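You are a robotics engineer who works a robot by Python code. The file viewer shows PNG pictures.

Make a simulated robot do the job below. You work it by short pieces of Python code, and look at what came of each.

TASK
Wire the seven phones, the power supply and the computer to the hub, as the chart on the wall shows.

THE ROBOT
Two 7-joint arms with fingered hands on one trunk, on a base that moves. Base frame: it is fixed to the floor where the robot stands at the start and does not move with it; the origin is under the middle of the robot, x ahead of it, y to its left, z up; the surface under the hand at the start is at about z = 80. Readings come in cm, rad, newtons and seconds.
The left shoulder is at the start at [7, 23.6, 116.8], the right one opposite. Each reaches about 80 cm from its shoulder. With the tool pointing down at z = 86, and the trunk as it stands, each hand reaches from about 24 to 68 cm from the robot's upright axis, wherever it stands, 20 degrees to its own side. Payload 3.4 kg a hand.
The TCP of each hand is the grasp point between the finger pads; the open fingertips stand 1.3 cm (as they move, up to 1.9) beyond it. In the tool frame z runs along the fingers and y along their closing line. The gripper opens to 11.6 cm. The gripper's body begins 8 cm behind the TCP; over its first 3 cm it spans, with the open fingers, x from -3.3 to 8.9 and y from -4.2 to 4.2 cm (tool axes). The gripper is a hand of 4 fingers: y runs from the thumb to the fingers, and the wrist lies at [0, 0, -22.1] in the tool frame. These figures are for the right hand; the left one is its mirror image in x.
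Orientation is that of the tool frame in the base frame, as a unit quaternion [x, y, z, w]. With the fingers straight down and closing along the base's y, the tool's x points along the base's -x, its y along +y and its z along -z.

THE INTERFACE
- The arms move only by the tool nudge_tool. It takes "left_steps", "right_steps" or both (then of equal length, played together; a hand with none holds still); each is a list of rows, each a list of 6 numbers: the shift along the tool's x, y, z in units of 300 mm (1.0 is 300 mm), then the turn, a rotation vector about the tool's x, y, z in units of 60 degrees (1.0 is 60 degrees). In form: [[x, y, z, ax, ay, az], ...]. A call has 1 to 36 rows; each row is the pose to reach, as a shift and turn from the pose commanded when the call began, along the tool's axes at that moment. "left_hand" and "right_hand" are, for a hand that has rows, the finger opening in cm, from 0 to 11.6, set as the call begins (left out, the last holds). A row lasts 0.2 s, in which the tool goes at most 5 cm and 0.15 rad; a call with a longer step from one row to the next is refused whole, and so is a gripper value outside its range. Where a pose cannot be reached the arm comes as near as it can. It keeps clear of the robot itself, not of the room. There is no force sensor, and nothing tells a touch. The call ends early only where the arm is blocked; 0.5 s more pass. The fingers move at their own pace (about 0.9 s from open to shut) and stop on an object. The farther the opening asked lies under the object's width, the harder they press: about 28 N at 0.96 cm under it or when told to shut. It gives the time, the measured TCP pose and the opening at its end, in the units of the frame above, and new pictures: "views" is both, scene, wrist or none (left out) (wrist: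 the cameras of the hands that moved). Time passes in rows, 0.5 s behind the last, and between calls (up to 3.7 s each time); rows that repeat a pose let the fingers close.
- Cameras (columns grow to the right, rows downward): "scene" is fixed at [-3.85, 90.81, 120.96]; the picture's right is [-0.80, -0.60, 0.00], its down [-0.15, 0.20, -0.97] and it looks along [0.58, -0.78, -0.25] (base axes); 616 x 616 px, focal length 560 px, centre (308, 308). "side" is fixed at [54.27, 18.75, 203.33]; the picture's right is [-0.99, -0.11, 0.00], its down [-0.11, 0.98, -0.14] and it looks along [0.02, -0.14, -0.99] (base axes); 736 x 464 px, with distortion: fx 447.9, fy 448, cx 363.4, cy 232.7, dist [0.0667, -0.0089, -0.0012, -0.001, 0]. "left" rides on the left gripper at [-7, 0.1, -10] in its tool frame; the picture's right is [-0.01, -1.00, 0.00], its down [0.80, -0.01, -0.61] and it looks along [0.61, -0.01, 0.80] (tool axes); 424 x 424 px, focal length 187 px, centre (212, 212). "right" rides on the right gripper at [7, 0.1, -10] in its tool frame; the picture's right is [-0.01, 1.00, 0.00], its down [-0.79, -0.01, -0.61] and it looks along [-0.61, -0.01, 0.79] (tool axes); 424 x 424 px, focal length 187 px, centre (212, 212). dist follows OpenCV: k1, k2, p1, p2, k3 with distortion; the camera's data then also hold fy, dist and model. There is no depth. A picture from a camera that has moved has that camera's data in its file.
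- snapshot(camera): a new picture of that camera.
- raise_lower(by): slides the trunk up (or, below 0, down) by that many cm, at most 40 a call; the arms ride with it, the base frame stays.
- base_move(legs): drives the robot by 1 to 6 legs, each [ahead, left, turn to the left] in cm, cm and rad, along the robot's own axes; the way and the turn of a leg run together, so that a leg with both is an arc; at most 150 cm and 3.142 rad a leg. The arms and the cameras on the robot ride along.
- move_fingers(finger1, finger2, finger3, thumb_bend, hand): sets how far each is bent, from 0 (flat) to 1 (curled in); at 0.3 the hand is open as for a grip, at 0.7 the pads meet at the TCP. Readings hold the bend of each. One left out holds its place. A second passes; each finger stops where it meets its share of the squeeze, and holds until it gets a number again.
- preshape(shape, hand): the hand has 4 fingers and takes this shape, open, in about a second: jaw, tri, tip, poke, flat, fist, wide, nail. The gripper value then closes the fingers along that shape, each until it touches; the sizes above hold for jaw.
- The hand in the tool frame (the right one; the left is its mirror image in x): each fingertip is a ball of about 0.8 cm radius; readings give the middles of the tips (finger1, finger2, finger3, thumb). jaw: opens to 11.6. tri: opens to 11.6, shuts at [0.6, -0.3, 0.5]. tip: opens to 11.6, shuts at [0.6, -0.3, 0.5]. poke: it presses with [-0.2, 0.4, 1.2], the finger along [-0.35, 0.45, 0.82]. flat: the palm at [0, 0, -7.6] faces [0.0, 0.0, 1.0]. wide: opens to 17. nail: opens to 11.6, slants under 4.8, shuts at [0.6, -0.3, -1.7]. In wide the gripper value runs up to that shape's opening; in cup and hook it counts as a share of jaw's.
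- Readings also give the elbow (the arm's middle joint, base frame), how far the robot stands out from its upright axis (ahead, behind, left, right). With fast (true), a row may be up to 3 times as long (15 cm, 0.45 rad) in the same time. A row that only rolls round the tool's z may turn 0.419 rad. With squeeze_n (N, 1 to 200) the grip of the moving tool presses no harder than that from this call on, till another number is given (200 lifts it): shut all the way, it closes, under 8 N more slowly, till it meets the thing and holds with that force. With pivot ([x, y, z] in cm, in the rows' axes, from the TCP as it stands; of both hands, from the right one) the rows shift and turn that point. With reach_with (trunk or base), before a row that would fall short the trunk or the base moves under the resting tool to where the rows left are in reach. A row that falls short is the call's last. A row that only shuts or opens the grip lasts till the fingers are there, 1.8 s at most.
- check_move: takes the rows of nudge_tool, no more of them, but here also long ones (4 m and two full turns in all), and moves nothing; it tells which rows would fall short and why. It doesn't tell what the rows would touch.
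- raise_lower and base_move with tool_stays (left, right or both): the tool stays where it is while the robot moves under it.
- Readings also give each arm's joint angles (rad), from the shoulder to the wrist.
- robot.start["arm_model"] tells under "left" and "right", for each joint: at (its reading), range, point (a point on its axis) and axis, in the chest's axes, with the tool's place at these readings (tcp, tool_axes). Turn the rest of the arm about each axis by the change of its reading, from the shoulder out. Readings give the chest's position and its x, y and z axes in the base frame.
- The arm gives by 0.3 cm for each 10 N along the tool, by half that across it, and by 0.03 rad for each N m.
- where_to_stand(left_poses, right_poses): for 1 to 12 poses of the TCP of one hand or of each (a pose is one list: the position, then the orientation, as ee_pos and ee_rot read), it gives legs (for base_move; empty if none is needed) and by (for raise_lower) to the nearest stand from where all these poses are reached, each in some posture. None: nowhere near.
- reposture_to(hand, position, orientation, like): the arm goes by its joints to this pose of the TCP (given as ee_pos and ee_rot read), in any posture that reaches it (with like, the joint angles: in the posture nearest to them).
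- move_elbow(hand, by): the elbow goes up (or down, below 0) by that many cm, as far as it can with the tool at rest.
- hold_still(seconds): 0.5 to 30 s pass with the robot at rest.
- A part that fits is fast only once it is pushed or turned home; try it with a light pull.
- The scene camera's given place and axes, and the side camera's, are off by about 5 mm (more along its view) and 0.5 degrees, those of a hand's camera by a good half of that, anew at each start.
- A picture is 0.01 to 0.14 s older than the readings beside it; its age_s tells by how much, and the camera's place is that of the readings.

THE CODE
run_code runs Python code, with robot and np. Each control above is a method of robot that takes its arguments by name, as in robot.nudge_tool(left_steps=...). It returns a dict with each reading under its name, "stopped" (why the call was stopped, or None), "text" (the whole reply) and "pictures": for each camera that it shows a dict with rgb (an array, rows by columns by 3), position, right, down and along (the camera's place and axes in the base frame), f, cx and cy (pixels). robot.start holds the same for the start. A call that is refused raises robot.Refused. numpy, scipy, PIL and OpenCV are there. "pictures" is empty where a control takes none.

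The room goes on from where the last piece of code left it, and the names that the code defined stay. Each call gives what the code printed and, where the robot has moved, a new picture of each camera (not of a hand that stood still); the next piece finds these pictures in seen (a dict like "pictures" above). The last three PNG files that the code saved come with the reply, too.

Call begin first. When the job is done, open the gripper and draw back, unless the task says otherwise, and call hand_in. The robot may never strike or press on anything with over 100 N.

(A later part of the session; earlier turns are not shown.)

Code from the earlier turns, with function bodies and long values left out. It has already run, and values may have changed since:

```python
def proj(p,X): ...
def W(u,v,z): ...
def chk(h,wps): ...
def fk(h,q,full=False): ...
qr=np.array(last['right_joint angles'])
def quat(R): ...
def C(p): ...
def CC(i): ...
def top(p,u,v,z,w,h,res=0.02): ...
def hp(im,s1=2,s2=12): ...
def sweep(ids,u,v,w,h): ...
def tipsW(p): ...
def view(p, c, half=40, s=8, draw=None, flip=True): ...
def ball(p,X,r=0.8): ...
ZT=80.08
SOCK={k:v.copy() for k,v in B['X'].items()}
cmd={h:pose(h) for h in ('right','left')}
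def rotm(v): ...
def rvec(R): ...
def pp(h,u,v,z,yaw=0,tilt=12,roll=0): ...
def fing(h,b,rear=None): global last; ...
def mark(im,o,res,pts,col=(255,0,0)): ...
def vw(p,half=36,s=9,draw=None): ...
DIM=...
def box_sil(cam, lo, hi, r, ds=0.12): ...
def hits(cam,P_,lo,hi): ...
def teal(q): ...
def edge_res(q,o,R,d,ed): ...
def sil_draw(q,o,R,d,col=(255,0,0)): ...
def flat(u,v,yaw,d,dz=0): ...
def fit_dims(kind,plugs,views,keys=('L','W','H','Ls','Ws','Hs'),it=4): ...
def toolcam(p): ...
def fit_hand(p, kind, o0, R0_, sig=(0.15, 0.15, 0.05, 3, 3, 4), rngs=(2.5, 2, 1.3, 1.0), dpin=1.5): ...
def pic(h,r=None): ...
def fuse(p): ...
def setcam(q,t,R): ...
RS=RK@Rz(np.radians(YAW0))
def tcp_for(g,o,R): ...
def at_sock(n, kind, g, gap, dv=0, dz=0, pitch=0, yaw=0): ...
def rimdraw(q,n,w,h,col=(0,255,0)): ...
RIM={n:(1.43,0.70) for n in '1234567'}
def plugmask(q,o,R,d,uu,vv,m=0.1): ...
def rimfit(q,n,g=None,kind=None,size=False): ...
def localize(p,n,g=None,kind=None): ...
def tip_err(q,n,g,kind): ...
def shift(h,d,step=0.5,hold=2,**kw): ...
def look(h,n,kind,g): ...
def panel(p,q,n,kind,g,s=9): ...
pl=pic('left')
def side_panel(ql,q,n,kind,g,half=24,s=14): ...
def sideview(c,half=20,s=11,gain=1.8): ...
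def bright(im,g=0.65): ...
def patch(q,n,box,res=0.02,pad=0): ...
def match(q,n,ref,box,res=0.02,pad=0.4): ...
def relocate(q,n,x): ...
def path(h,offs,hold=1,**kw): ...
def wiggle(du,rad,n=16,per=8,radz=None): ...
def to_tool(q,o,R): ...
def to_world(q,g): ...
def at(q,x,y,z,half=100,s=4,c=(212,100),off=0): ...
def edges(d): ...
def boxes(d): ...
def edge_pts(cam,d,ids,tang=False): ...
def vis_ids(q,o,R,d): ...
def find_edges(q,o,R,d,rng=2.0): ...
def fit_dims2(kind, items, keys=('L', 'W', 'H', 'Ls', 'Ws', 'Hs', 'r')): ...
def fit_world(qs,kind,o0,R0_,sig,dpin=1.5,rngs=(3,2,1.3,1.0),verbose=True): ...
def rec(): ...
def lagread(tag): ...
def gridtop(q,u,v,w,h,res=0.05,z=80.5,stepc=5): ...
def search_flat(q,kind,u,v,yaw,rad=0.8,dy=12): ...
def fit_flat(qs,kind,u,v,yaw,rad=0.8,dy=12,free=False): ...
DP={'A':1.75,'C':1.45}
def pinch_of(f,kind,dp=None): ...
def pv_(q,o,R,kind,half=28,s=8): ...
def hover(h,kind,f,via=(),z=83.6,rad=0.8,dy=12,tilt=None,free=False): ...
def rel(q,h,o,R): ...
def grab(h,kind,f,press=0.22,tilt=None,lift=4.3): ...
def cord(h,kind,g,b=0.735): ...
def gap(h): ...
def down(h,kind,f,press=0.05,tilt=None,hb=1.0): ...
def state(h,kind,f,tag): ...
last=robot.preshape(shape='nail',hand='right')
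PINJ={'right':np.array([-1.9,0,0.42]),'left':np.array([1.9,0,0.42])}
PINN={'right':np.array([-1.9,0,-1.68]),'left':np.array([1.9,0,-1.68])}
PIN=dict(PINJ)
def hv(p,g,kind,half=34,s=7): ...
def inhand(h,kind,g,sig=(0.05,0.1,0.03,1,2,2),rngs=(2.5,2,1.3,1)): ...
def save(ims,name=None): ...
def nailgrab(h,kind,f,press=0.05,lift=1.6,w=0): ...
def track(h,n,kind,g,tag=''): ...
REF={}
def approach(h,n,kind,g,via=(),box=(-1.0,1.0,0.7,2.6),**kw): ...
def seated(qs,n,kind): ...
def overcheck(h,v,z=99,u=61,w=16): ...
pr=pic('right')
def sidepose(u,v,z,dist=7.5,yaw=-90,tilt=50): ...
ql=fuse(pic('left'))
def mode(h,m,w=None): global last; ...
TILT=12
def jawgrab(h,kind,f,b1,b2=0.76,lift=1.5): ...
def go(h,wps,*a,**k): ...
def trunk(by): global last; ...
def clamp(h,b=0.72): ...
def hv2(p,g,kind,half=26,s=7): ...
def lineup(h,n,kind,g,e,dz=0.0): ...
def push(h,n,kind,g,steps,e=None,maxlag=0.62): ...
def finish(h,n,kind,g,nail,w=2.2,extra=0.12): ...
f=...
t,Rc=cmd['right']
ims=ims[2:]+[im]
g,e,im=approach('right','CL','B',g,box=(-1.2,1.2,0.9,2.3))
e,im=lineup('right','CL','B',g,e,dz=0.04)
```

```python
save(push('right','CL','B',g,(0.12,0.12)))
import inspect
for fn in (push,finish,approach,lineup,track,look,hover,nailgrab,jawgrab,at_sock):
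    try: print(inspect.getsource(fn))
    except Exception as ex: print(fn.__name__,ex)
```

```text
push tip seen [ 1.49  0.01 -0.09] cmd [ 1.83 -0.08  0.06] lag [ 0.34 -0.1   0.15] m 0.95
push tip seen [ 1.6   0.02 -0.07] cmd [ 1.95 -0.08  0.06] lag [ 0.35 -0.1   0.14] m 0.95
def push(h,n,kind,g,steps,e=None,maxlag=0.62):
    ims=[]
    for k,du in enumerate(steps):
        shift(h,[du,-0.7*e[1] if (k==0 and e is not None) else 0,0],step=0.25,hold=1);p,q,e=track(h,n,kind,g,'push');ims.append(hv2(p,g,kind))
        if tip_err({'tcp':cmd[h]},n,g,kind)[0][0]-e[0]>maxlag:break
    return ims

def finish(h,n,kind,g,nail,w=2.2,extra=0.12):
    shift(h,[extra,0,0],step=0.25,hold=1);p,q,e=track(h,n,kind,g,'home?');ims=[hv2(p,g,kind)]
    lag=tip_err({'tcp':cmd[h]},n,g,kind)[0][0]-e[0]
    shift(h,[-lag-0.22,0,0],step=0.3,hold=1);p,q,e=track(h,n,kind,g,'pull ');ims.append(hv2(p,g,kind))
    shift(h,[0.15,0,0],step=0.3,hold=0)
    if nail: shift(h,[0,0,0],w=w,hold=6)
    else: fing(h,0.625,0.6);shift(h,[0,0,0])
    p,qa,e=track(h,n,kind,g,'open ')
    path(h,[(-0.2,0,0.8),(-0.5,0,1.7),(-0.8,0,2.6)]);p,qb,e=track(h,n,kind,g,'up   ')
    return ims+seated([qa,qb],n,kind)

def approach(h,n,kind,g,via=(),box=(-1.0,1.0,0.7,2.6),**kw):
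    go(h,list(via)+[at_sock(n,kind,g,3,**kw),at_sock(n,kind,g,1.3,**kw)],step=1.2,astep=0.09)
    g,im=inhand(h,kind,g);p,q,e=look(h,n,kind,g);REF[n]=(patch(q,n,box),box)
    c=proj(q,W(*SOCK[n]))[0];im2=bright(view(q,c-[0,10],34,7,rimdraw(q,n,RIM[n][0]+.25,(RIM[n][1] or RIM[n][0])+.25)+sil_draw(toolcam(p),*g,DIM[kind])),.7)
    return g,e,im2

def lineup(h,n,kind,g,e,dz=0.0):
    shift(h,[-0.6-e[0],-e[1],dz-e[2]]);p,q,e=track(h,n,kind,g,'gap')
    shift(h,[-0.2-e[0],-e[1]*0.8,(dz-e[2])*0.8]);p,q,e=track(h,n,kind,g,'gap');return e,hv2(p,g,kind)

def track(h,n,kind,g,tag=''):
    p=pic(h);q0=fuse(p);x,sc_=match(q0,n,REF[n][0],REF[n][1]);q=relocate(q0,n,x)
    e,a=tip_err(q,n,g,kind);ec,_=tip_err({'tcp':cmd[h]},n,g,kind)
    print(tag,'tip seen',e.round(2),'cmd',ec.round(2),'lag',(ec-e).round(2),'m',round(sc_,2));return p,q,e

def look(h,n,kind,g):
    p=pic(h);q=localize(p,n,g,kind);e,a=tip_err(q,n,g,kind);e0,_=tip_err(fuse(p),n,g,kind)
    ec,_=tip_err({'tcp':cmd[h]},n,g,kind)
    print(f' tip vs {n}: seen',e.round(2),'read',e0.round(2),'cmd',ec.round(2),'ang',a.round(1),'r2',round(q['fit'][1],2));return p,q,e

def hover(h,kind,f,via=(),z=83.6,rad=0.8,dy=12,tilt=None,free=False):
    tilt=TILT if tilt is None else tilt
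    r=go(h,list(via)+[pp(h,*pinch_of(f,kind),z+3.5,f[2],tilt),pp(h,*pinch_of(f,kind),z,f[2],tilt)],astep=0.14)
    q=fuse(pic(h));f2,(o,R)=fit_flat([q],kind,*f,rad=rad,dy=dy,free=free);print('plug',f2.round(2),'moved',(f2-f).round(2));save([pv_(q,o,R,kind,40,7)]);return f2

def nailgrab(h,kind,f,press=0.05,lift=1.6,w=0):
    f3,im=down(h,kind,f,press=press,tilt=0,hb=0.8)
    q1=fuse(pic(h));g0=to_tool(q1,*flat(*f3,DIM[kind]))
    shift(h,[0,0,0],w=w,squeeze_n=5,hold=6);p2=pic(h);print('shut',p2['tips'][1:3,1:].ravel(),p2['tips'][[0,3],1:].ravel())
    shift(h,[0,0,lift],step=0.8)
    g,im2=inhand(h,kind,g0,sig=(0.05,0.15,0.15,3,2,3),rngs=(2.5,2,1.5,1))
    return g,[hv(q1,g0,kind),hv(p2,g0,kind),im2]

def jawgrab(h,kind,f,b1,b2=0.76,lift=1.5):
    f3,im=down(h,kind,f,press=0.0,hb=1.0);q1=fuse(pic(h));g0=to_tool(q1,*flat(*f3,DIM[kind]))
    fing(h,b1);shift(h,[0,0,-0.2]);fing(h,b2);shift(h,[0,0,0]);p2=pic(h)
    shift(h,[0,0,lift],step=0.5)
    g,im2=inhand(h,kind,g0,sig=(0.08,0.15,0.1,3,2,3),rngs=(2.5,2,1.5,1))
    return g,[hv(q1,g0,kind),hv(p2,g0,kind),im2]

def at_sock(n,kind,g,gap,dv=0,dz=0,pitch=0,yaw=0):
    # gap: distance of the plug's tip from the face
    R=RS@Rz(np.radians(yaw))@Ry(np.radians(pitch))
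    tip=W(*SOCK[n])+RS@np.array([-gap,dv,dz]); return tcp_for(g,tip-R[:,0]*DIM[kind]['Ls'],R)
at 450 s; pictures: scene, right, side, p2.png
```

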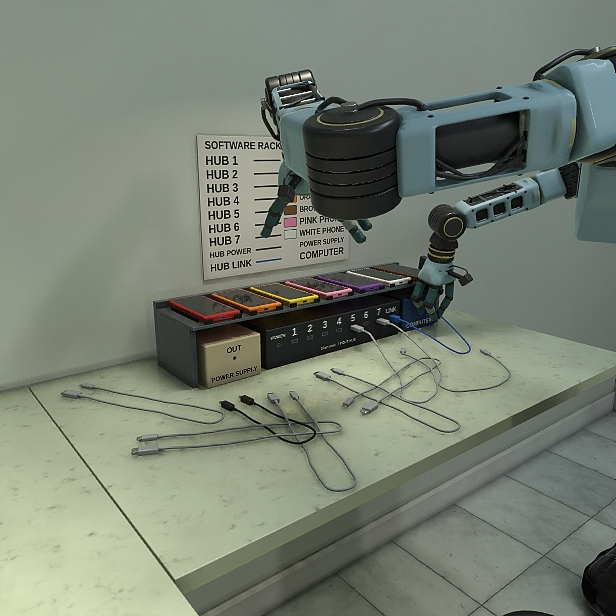

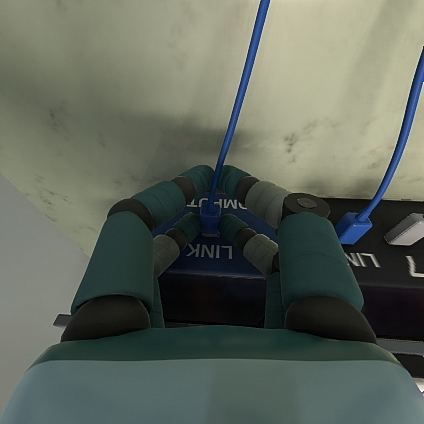

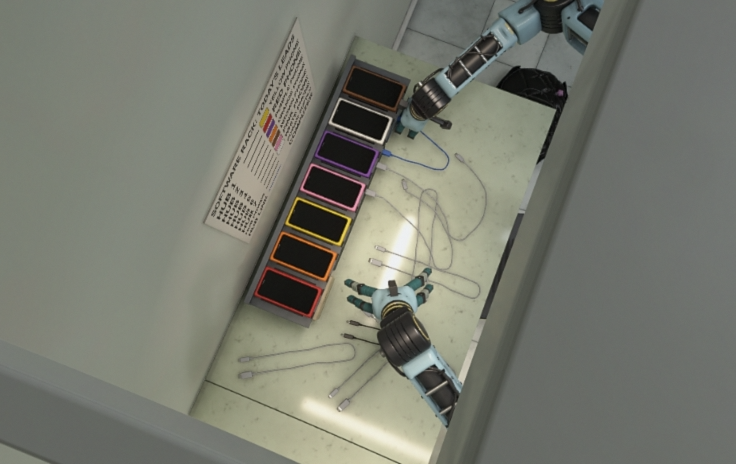

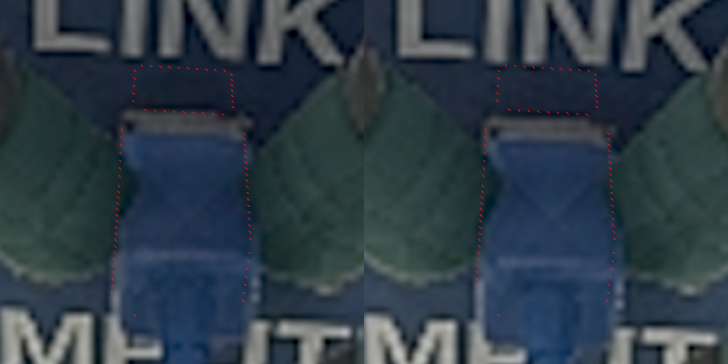

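```python
p=pic('right');print(p['tips'].round(2));q=fuse(p)
c=proj(q,W(*SOCK['CL']))[0]
save([bright(view(q,c-[0,18],50,7),.7)])
print(RIM,DP,PINJ,PINN,TILT)
print(g)
```

```text
[[ 1.89  0.72  0.4 ]
 [-1.89  1.05  0.25]
 [-1.96 -1.44  0.42]
 [ 1.91 -0.73  0.41]]
{'1': (1.4, 0.66), '2': (1.4, 0.66), '3': (1.4, 0.66), '4': (1.4, 0.66), '5': (1.4, 0.66), '6': (1.4, 0.66), '7': (1.4, 0.66), 'red': (1.02, 0.48), 'orange': (1.02, 0.48), 'yellow': (1.02, 0.48), 'pink': (1.02, 0.48), 'purple': (1.02, 0.48), 'white': (1.02, 0.48), 'brown': (1.02, 0.48), 'L': (1.34, 0.98), 'CL': (1.34, 0.98), 'P': (0.69, None), 'OUT': (0.62, None)} {'A': 1.75, 'C': 1.4, 'B': 1.6} {'right': array([-1.9 ,  0.  ,  0.42]), 'left': array([1.9 , 0.  , 0.42])} {'right': array([-1.9 ,  0.  , -1.68]), 'left': array([ 1.9 ,  0.  , -1.68])} 12
(array([-3.33 , -0.194,  1.059]), array([[-0.982, -0.026, -0.188],
       [-0.012,  0.997, -0.071],
       [ 0.189, -0.067, -0.98 ]]))
at 450 s; pictures: p3.png
```

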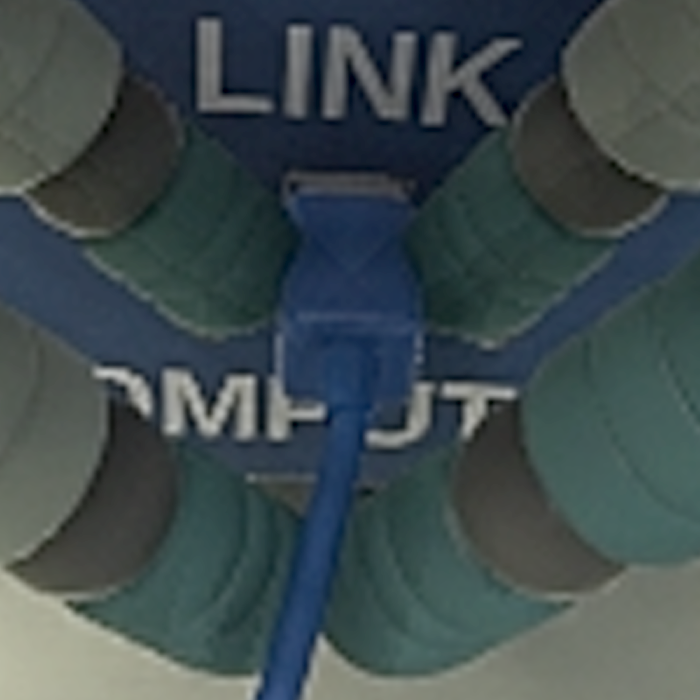

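```python
h='right'
shift(h,[-0.3,0,0],step=0.3,hold=1)
fing(h,0.63,0.6);shift(h,[0,0,0])
p,qa,e=track(h,'CL','B',g,'open ')
o,R=fit_world([qa],'B',W(*SOCK['CL'])-RS[:,0]*0.45,RS,(0.3,0.05,0.02,2,3,2),dpin=0,rngs=(3,2,1.3,1));print('body front from face',(RS.T@(o-W(*SOCK['CL']))).round(2), 'pinch in plug',rel(qa,h,o,R).round(2))
c=proj(qa,W(*SOCK['CL']))[0]
save([bright(view(qa,c-[0,18],50,7,sil_draw(qa,o,R,DIM['B'])),.7)])
```

```text
right tips [-1.86  1.88  0.47] [-1.91 -1.94  0.4 ] gap 2.22 bend [0.6, 0.63, 0.62, 0.6]
open  tip seen [ 1.7  -0.05 -0.17] cmd [ 1.65 -0.08  0.06] lag [-0.05 -0.04  0.23] m 0.95
fit: shift [ 0.04  -0.035  0.012] roll,pitch,yaw [ 6.1 -4.4 -1.6] n [48] med px 0.14
body front from face [-0.41 -0.04  0.01] pinch in plug [-0.66  0.22  0.17]
at 452 s; pictures: scene, right, side, p4.png
```

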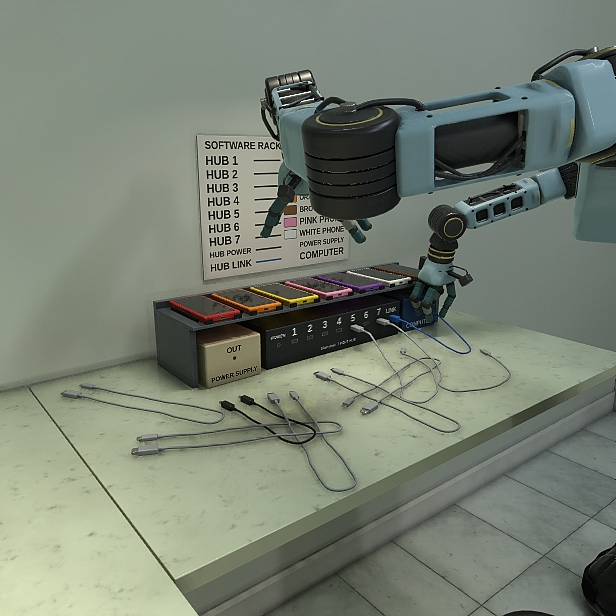

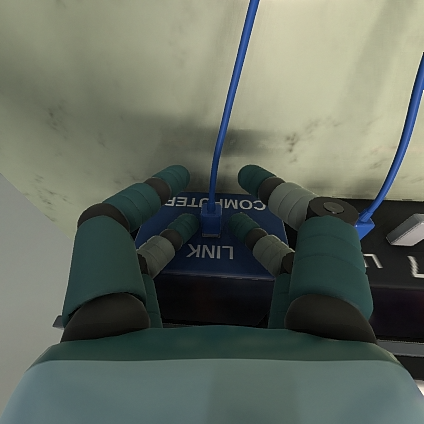

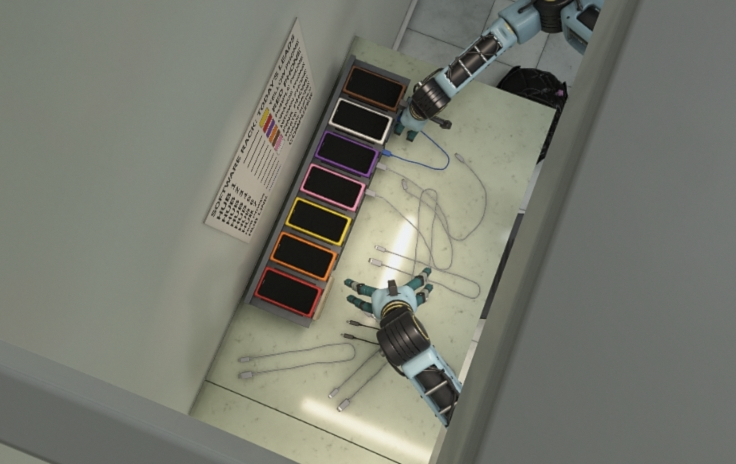

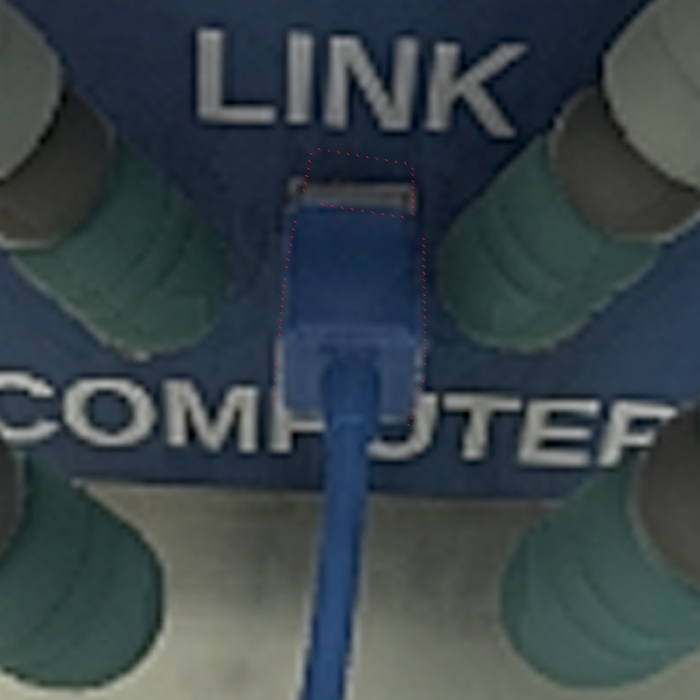

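```python
def pin_sock(q,h,n): 
    t,R=q['tcp'];return RS.T@(t+R@PIN[h]-W(*SOCK[n]))
def trk(h,n,tag=''):
    p=pic(h);q0=fuse(p);x,sc_=match(q0,n,REF[n][0],REF[n][1]);q=relocate(q0,n,x)
    e=pin_sock(q,h,n);ec=pin_sock({'tcp':cmd[h]},h,n)
    print(tag,'pinch seen',e.round(2),'cmd',ec.round(2),'lag',(ec-e).round(2),'m',round(sc_,2));return p,q,e
def sv(q,n,r=36,z=7,off=14,draw=None):
    c=proj(q,W(*SOCK[n]))[0];return bright(view(q,c-[0,off],r,z,draw) if draw is not None else view(q,c-[0,off],r,z),.7)
e=pin_sock(qa,h,'CL');print(e)
shift(h,[-3.65-e[0],-e[1],0.0-e[2]],step=0.8)
p,q,e=trk(h,'CL');ims=[sv(q,'CL')]
shift(h,[0,-e[1]*0.7,-e[2]*0.7]);fing(h,0.685,0.6);shift(h,[0,0,0])
p,q,e=trk(h,'CL');ims.append(sv(q,'CL'));save(ims)
```

```text
[-1.077  0.183  0.151]
 pinch seen [-3.73 -0.03  0.19] cmd [-3.7  -0.03  0.23] lag [ 0.03 -0.01  0.04] m 0.95
right tips [-1.89  1.06  0.4 ] [-1.93 -1.13  0.42] gap 0.59 bend [0.6, 0.68, 0.68, 0.6]
 pinch seen [-3.72 -0.05  0.05] cmd [-3.7  -0.02  0.1 ] lag [0.02 0.04 0.05] m 0.97
at 456 s; pictures: scene, right, side, p5.png
```

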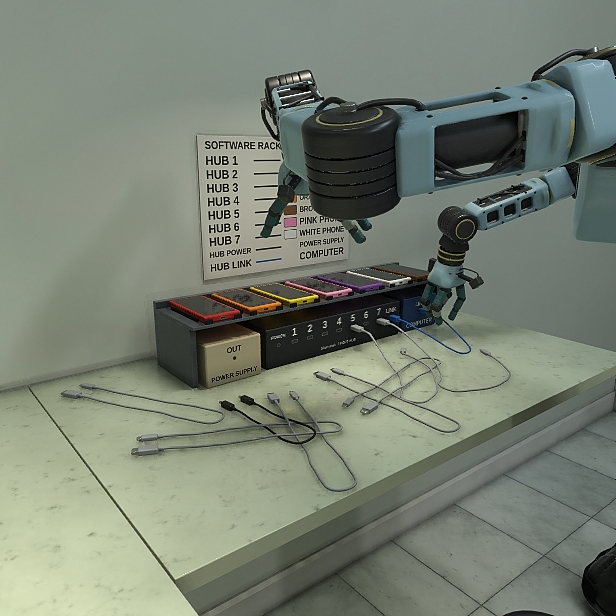

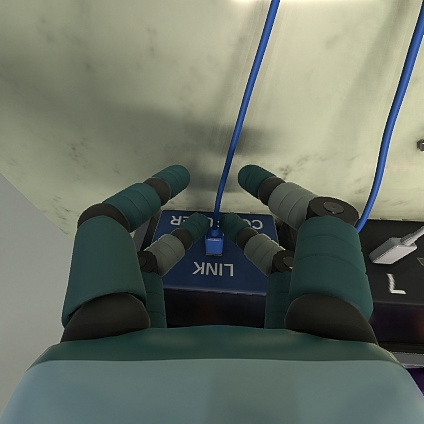

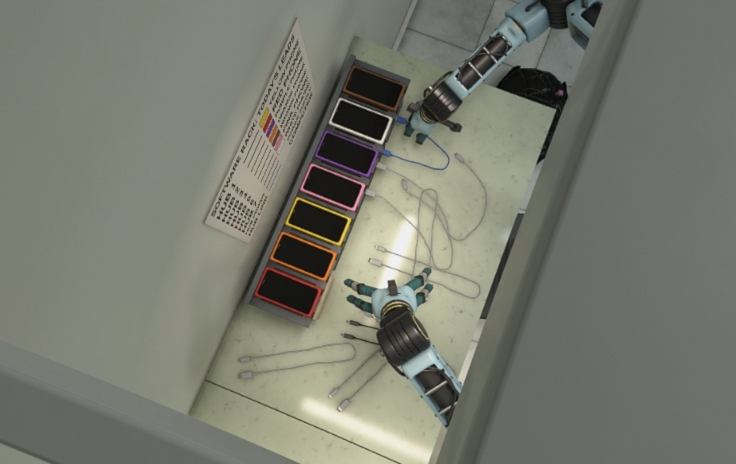

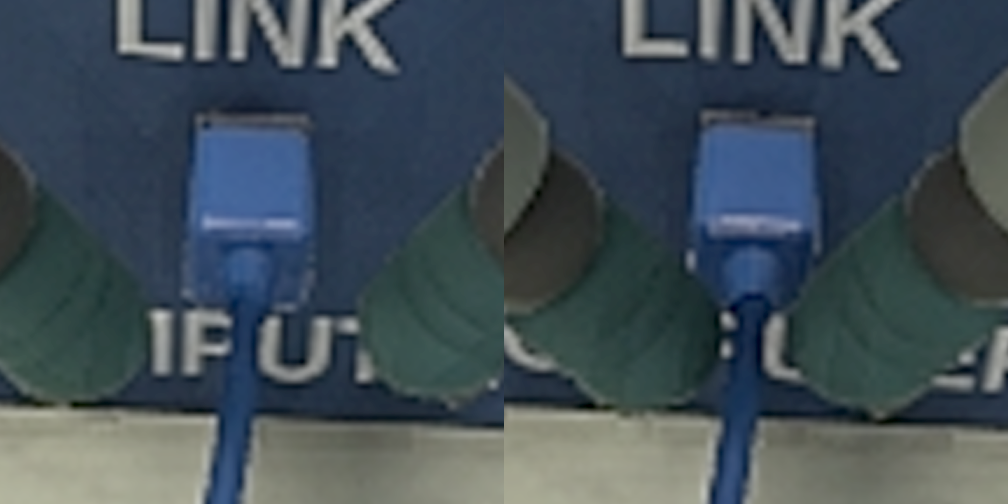

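```python
fing(h,0.76,0.6);shift(h,[0,0,0])
p,q,e=trk(h,'CL');ims=[sv(q,'CL',30,6)]
for du in (0.3,0.25,0.2,0.15,0.15):
    shift(h,[du,0,0],step=0.3,hold=1);p,q,e=trk(h,'CL');ims.append(sv(q,'CL',30,6));t=p['tips'];print('   gap',round(t[1,1]-t[2,1]-1.6,2))
    if pin_sock({'tcp':cmd[h]},h,'CL')[0]-e[0]>0.62:break
save(ims)
```

```text
right tips [-1.87  0.81  0.22] [-1.92 -0.84  0.37] gap 0.05 bend [0.6, 0.7, 0.7, 0.6]
 pinch seen [-3.71 -0.05  0.01] cmd [-3.7  -0.02  0.1 ] lag [0.01 0.03 0.09] m 0.96
 pinch seen [-3.8  -0.04  0.09] cmd [-3.4  -0.02  0.1 ] lag [0.4  0.02 0.01] m 0.96
   gap 0.05
 pinch seen [-3.64 -0.01  0.01] cmd [-3.15 -0.02  0.1 ] lag [ 0.49 -0.01  0.09] m 0.97
   gap 0.05
 pinch seen [-3.48  0.02  0.  ] cmd [-2.95 -0.02  0.1 ] lag [ 0.53 -0.03  0.09] m 0.96
   gap 0.05
 pinch seen [-3.15  0.06 -0.02] cmd [-2.8  -0.02  0.1 ] lag [ 0.35 -0.08  0.12] m 0.95
   gap 0.05
 pinch seen [-3.08  0.01 -0.03] cmd [-2.65 -0.02  0.1 ] lag [ 0.43 -0.03  0.13] m 0.96
   gap 0.05
at 461 s; pictures: scene, right, side
```

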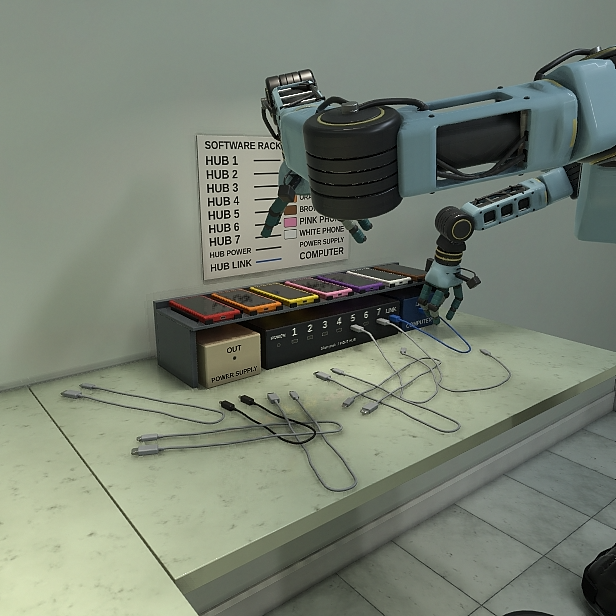

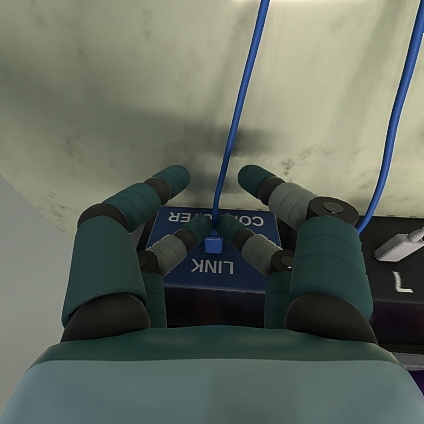

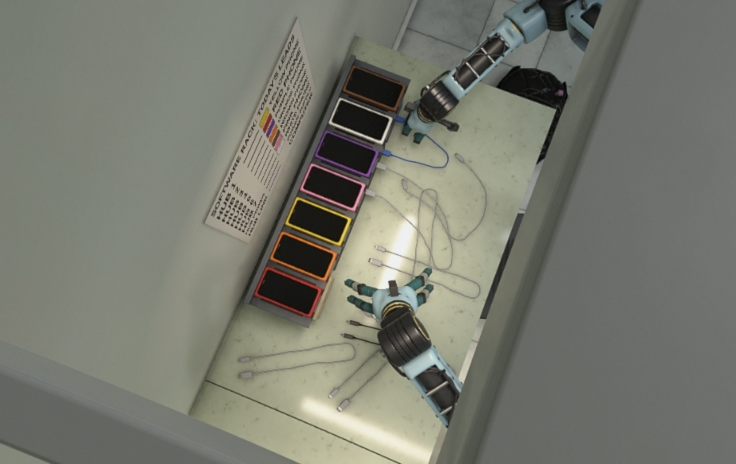

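```python
shift(h,[0.12,0,0],step=0.3,hold=1);p,q,e=trk(h,'CL');ims.append(sv(q,'CL',30,6))
shift(h,[-0.8,0,0],step=0.3,hold=1);p,q,e=trk(h,'CL','pull');ims.append(sv(q,'CL',30,6))
save([ims[0],ims[3],ims[4],ims[6],ims[7]])
```

```text
 pinch seen [-3.08  0.03 -0.08] cmd [-2.53 -0.02  0.1 ] lag [ 0.55 -0.04  0.18] m 0.96
pull pinch seen [-3.35 -0.01 -0.05] cmd [-3.33 -0.02  0.1 ] lag [ 0.02 -0.01  0.14] m 0.96
at 463 s; pictures: scene, side, p0.png
```

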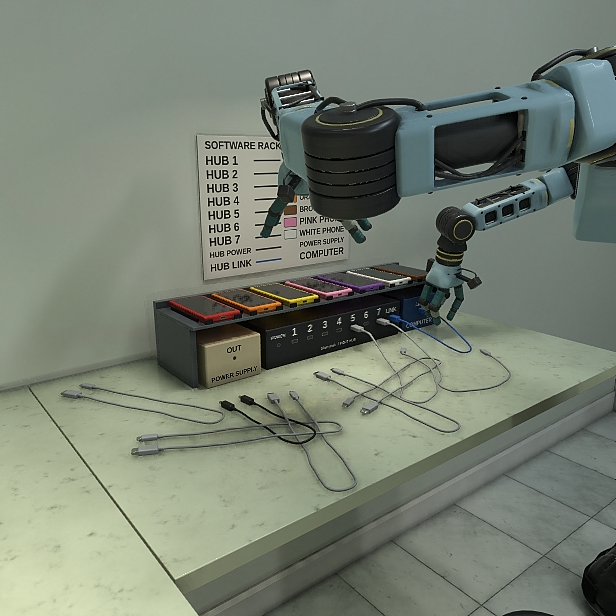

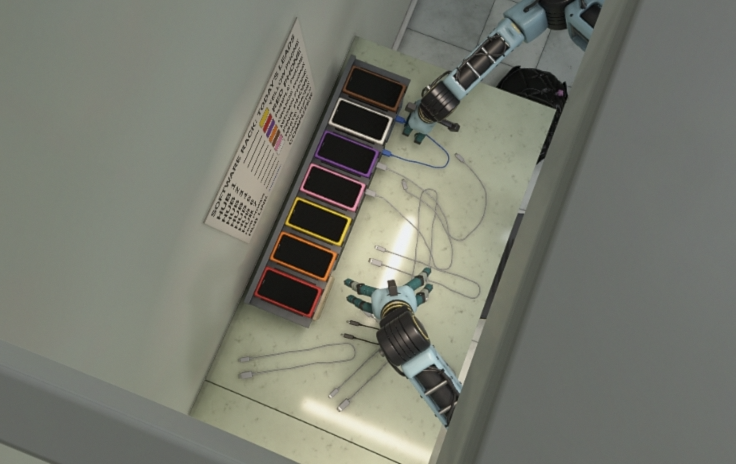

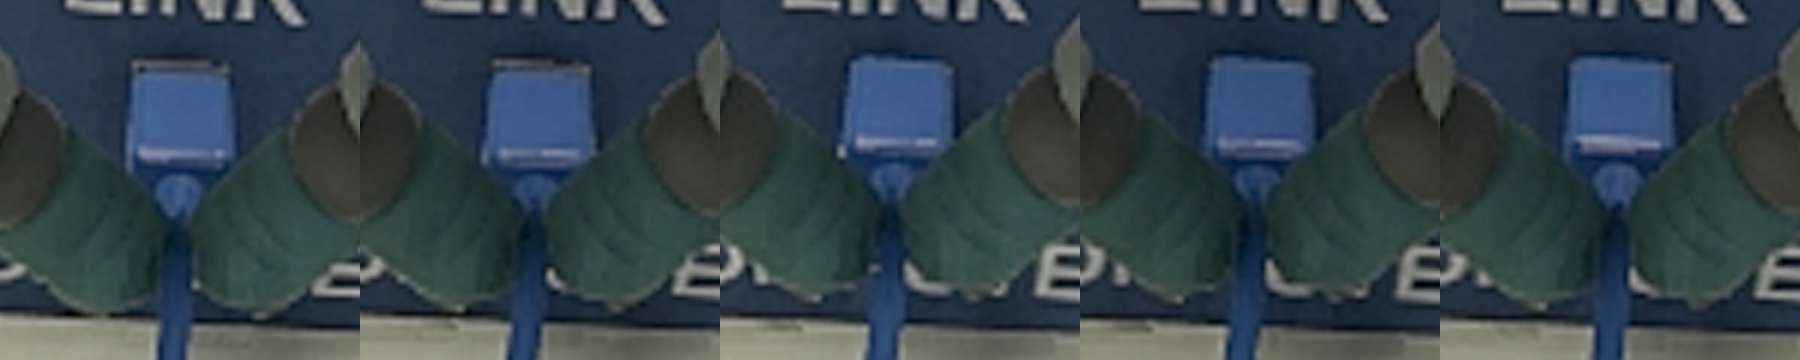

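```python
shift(h,[-0.22,0,0],step=0.3,hold=1);p,q,e=trk(h,'CL','pull');ims=[sv(q,'CL',30,6)]
shift(h,[0.2,0,0],step=0.3,hold=0)
fing(h,0.62,0.6);shift(h,[0,0,0]);p,q,e=trk(h,'CL','open');ims.append(sv(q,'CL',30,6))
path(h,[(0,0,0.8),(0,0,1.7),(0,0,2.6)]);p,q,e=trk(h,'CL','up');ims.append(sv(q,'CL',30,6))
go(h,[pp(h,50,-16,92,0,8),pp(h,40,-14.5,90,-25,0)],step=2)
q=fuse(pic(h));save(ims);save([gridtop(q,38,-12,20,20,0.03,ZT+0.3,2)])
```

```text
pull pinch seen [-3.35 -0.05 -0.02] cmd [-3.55 -0.02  0.1 ] lag [-0.2   0.03  0.12] m 0.96
right tips [-1.97  1.9   0.51] [-1.86 -1.85  0.45] gap 2.15 bend [0.6, 0.62, 0.62, 0.6]
open pinch seen [-3.43  0.02  0.05] cmd [-3.35 -0.02  0.1 ] lag [ 0.07 -0.03  0.05] m 0.96
up pinch seen [-3.48  0.09  2.63] cmd [-3.35 -0.02  2.7 ] lag [ 0.13 -0.1   0.07] m 0.96
right pinch [ 39.967 -14.5    90.1  ] err [-0.035 -0.003  0.1  ] deg [0.  0.  0.1]
at 470 s; pictures: scene, right, side, p1.png, p2.png
```

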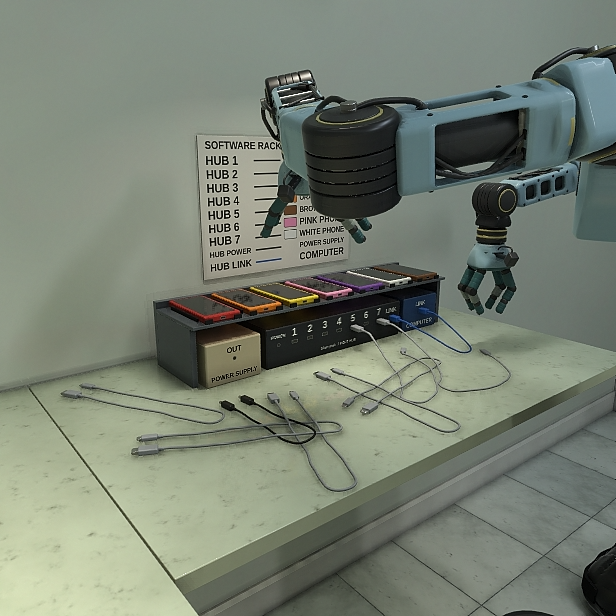

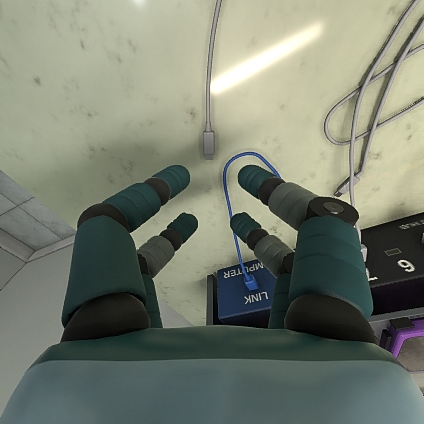

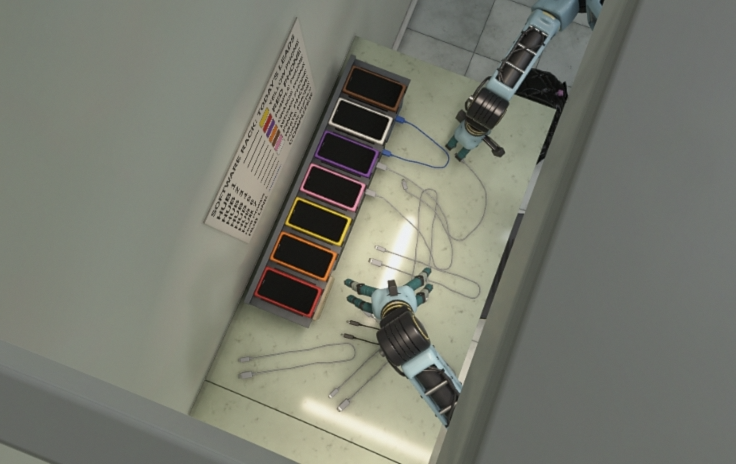

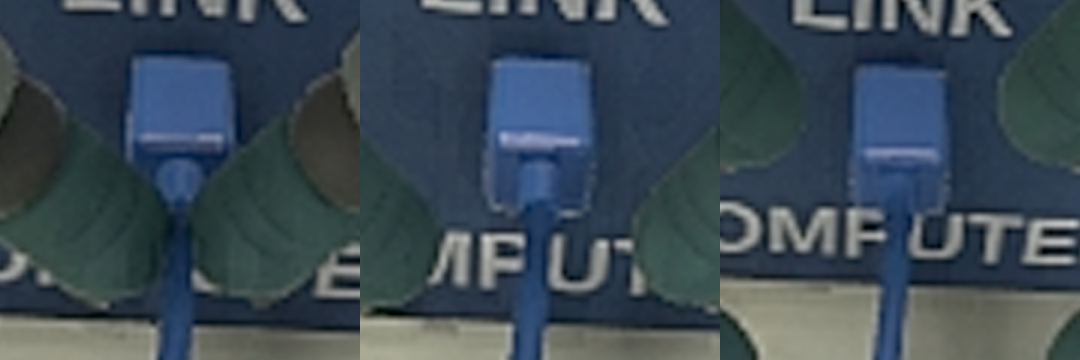

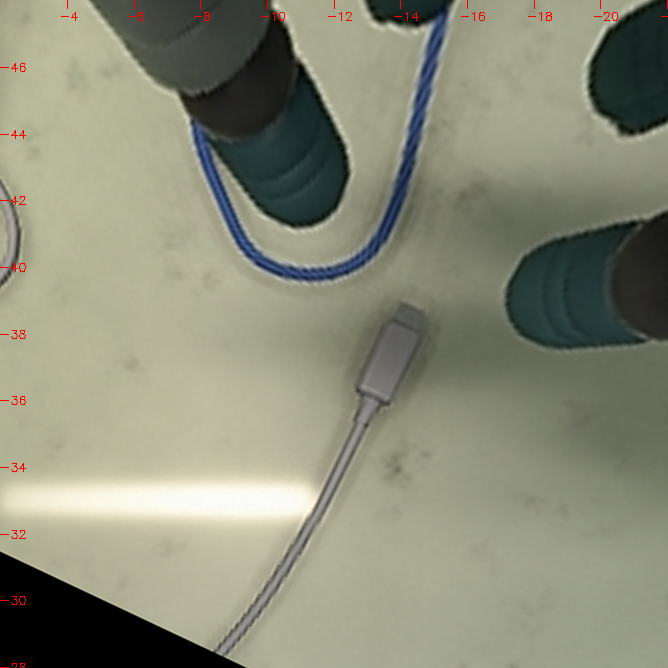

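```python
mode(h,'nail',1.8)
DP['C']=2.85
f=np.array([38.3,-14.1,-25.])
f=hover(h,'C',f,z=83,tilt=0)
print(pic(h)['tips'].round(2))
```

```text
right pinch [ 35.724 -13.027  83.04 ] err [ 0.006 -0.134  0.04 ] deg [0.  0.  0.1]
plug [ 38.21 -14.07 -23.16] moved [-0.09  0.03  1.84]
[[ 1.88  1.7  -1.66]
 [-1.81  1.69 -1.7 ]
 [-1.89 -1.73 -1.71]
 [ 1.76 -1.65 -1.84]]
at 475 s; pictures: scene, right, side, p3.png
```

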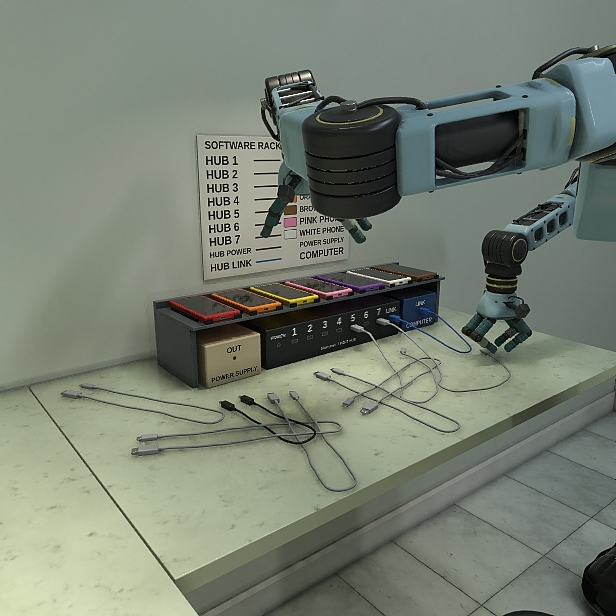

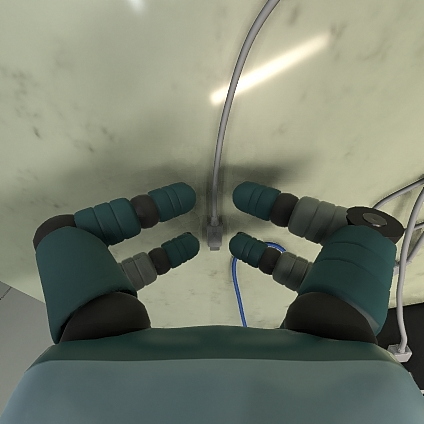

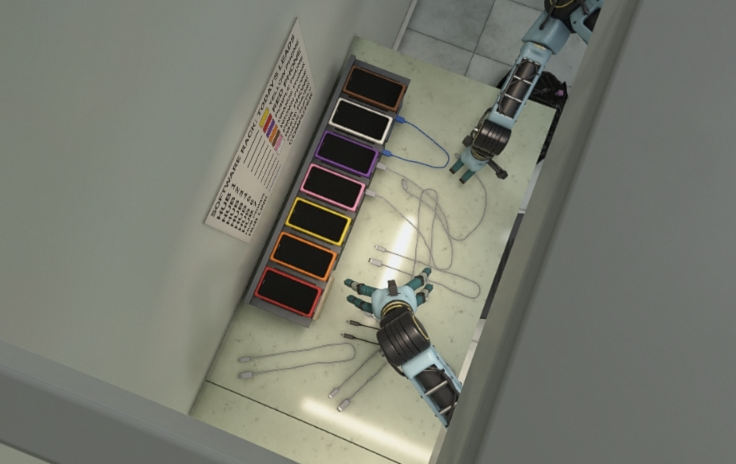

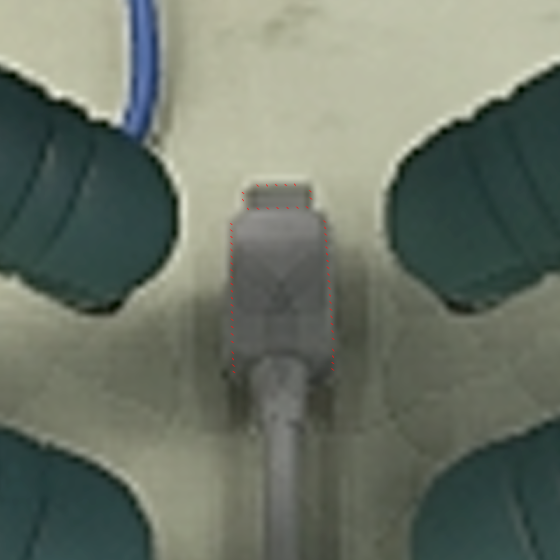

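```python
g,ims=nailgrab(h,'C',f,press=0.1);save(ims);print(g)
```

```text
pinch in plug frame [-2.74 -0.19  1.37] yaw -26.1
down [-2.91  0.16  0.41] read-cmd z 0.08
shut [ 0.57 -1.77 -0.63 -1.79] [ 0.68 -1.68 -0.47 -1.78]
in hand: shift [-0.015  0.273  0.096] roll,pitch,yaw [-4.   0.6 -2.9] n 26 med px 0.17
  pinch in plug [-2.92 -0.2   0.47] gaps -0.35 -0.5 pitch in hand 0.4
(array([-4.791, -0.106, -1.343]), array([[-0.997, -0.075, -0.013],
       [-0.076,  0.995,  0.067],
       [ 0.007,  0.068, -0.998]]))
at 480 s; pictures: scene, right, side, p4.png
```

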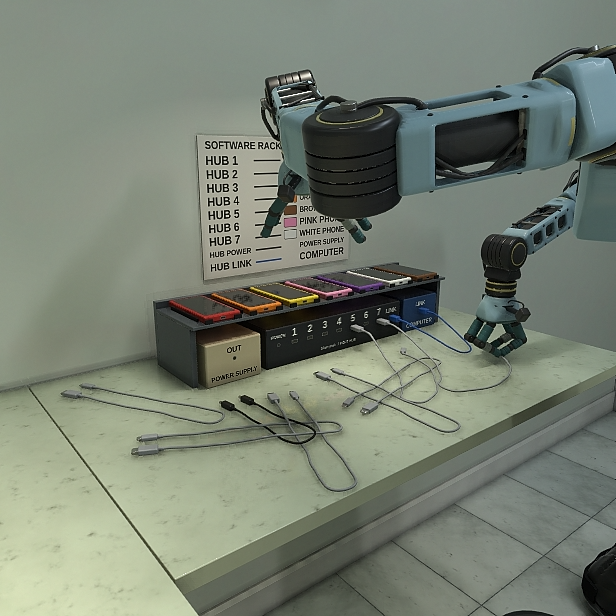

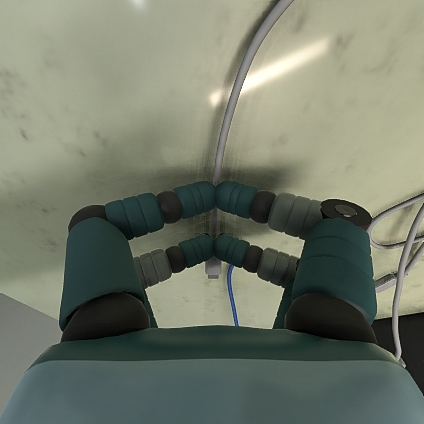

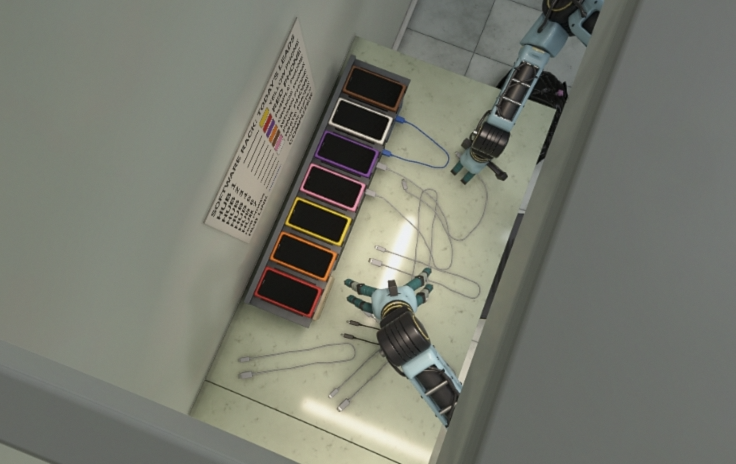

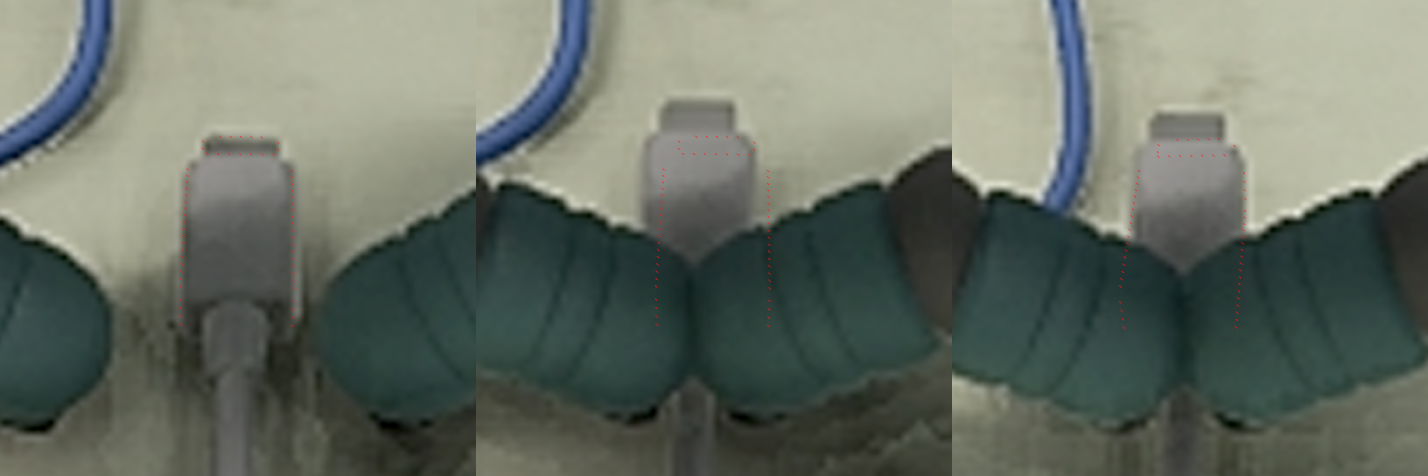

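```python
go(h,[pp(h,36,-13,86,-23,0),pp(h,43,-9,93.3,0,0)],step=1.0,astep=0.08)
print(chk('left',[pp('left',46,25,100,-70,30),sidepose(45,-9,93,9)]))
```

```text
right pinch [42.979 -8.833 93.291] err [-0.02   0.162 -0.01 ] deg [-0.23 -0.03 -0.03]
every row is in reach
left fingertips at the last pose, as now bent (base frame): [[35.9, -8.4, 90.9], [35.2, -10.8, 93.8], [51.0, -15.2, 93.8], [51.7, -12.8, 90.9]]
at 484 s; pictures: scene, right, side
```

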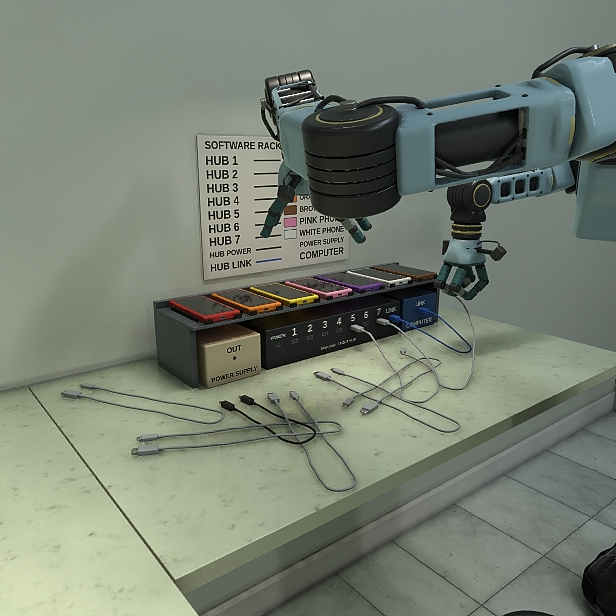

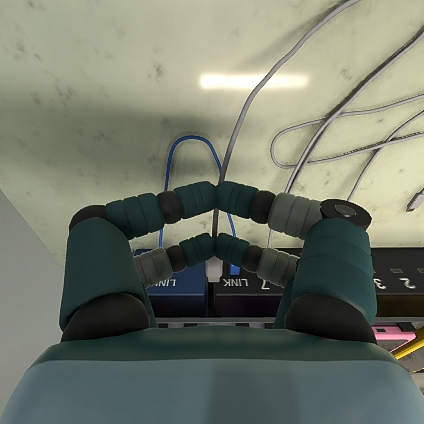

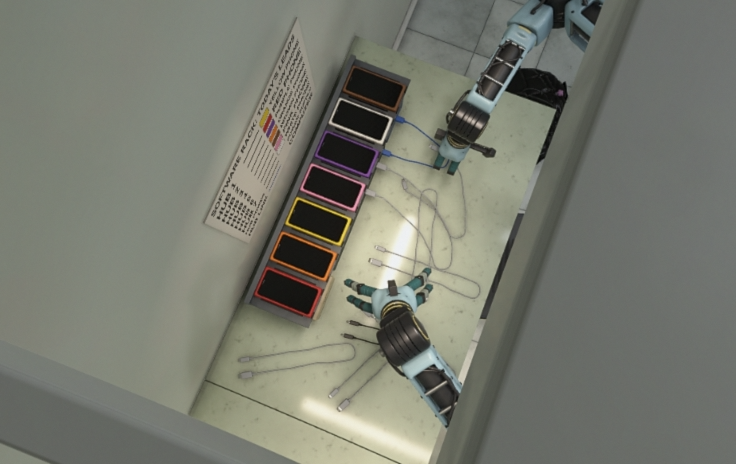

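```python
go('left',[pp('left',46,25,102,-70,30),sidepose(45,-9,93,9)],step=2.5,astep=0.12)
pl=pic('left');ql=fuse(pl);pr=pic('right');qr=fuse(pr)
o,R=to_world(qr,g)
save([bright(view(ql,proj(ql,o-R[:,0]*2)[0],60,7,sil_draw(ql,o,R,DIM['C'])),.8),hv(pr,g,'C')])
```

```text
left pinch [45.089 -1.507 93.154] err [ 0.091  0.037 -0.03 ] deg [ 0.05 -0.23  0.1 ]
Traceback (most recent call last):
  File "code98", line 2, in <module>
    pl=pic('left');ql=fuse(pl);pr=pic('right');qr=fuse(pr)
                                  ~~~^^^^^^^^^
  File "code25", line 5, in pic
    p=_pic(h,r);ALL.append({k:v for k,v in p.items() if k!='rgb'});return p
  File "code10", line 4, in pic
    p=r['pictures'][h]; p['tcp']=pose(h,r); p['tips']=np.array(r[h+'_fingertips']); p['hand']=h; p['q']=r[h+'_joint angles']; p['t']=r['t']; return p
      ~~~~~~~~~~~~~^^^
KeyError: 'right'
at 489 s; pictures: scene, left, side
```

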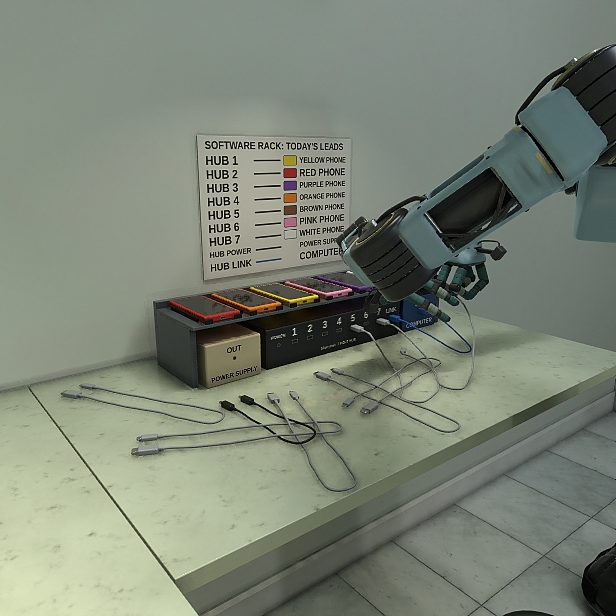

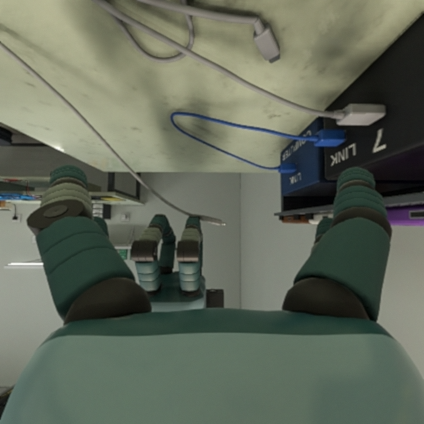

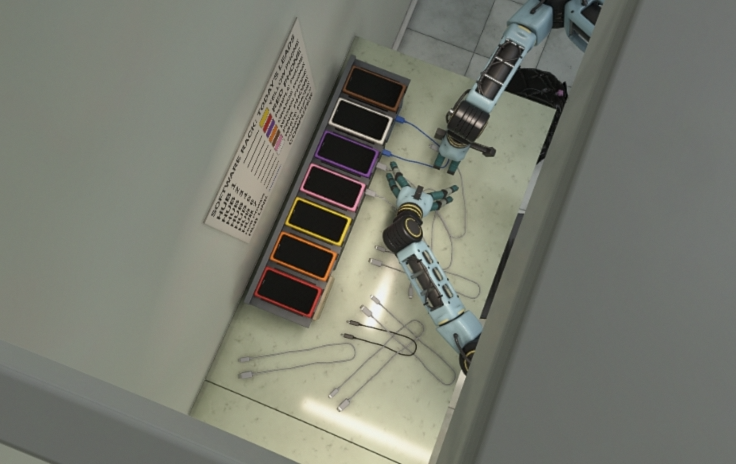

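```python
def snap(h):
    r=robot.snapshot(camera=h);r2=dict(last);r2.update({k:v for k,v in r.items() if v is not None});return pic(h,r2)
r=robot.snapshot(camera='right');print([k for k in r.keys()])
pr=snap('right');qr=fuse(pr)
o,R=to_world(qr,g)
save([bright(view(ql,proj(ql,o-R[:,0]*2)[0],60,7,sil_draw(ql,o,R,DIM['C'])),.8),hv(pr,g,'C')])
```

```text
['stopped', 'text', 'taken', 'pictures']
at 489 s; pictures: p5.png
```

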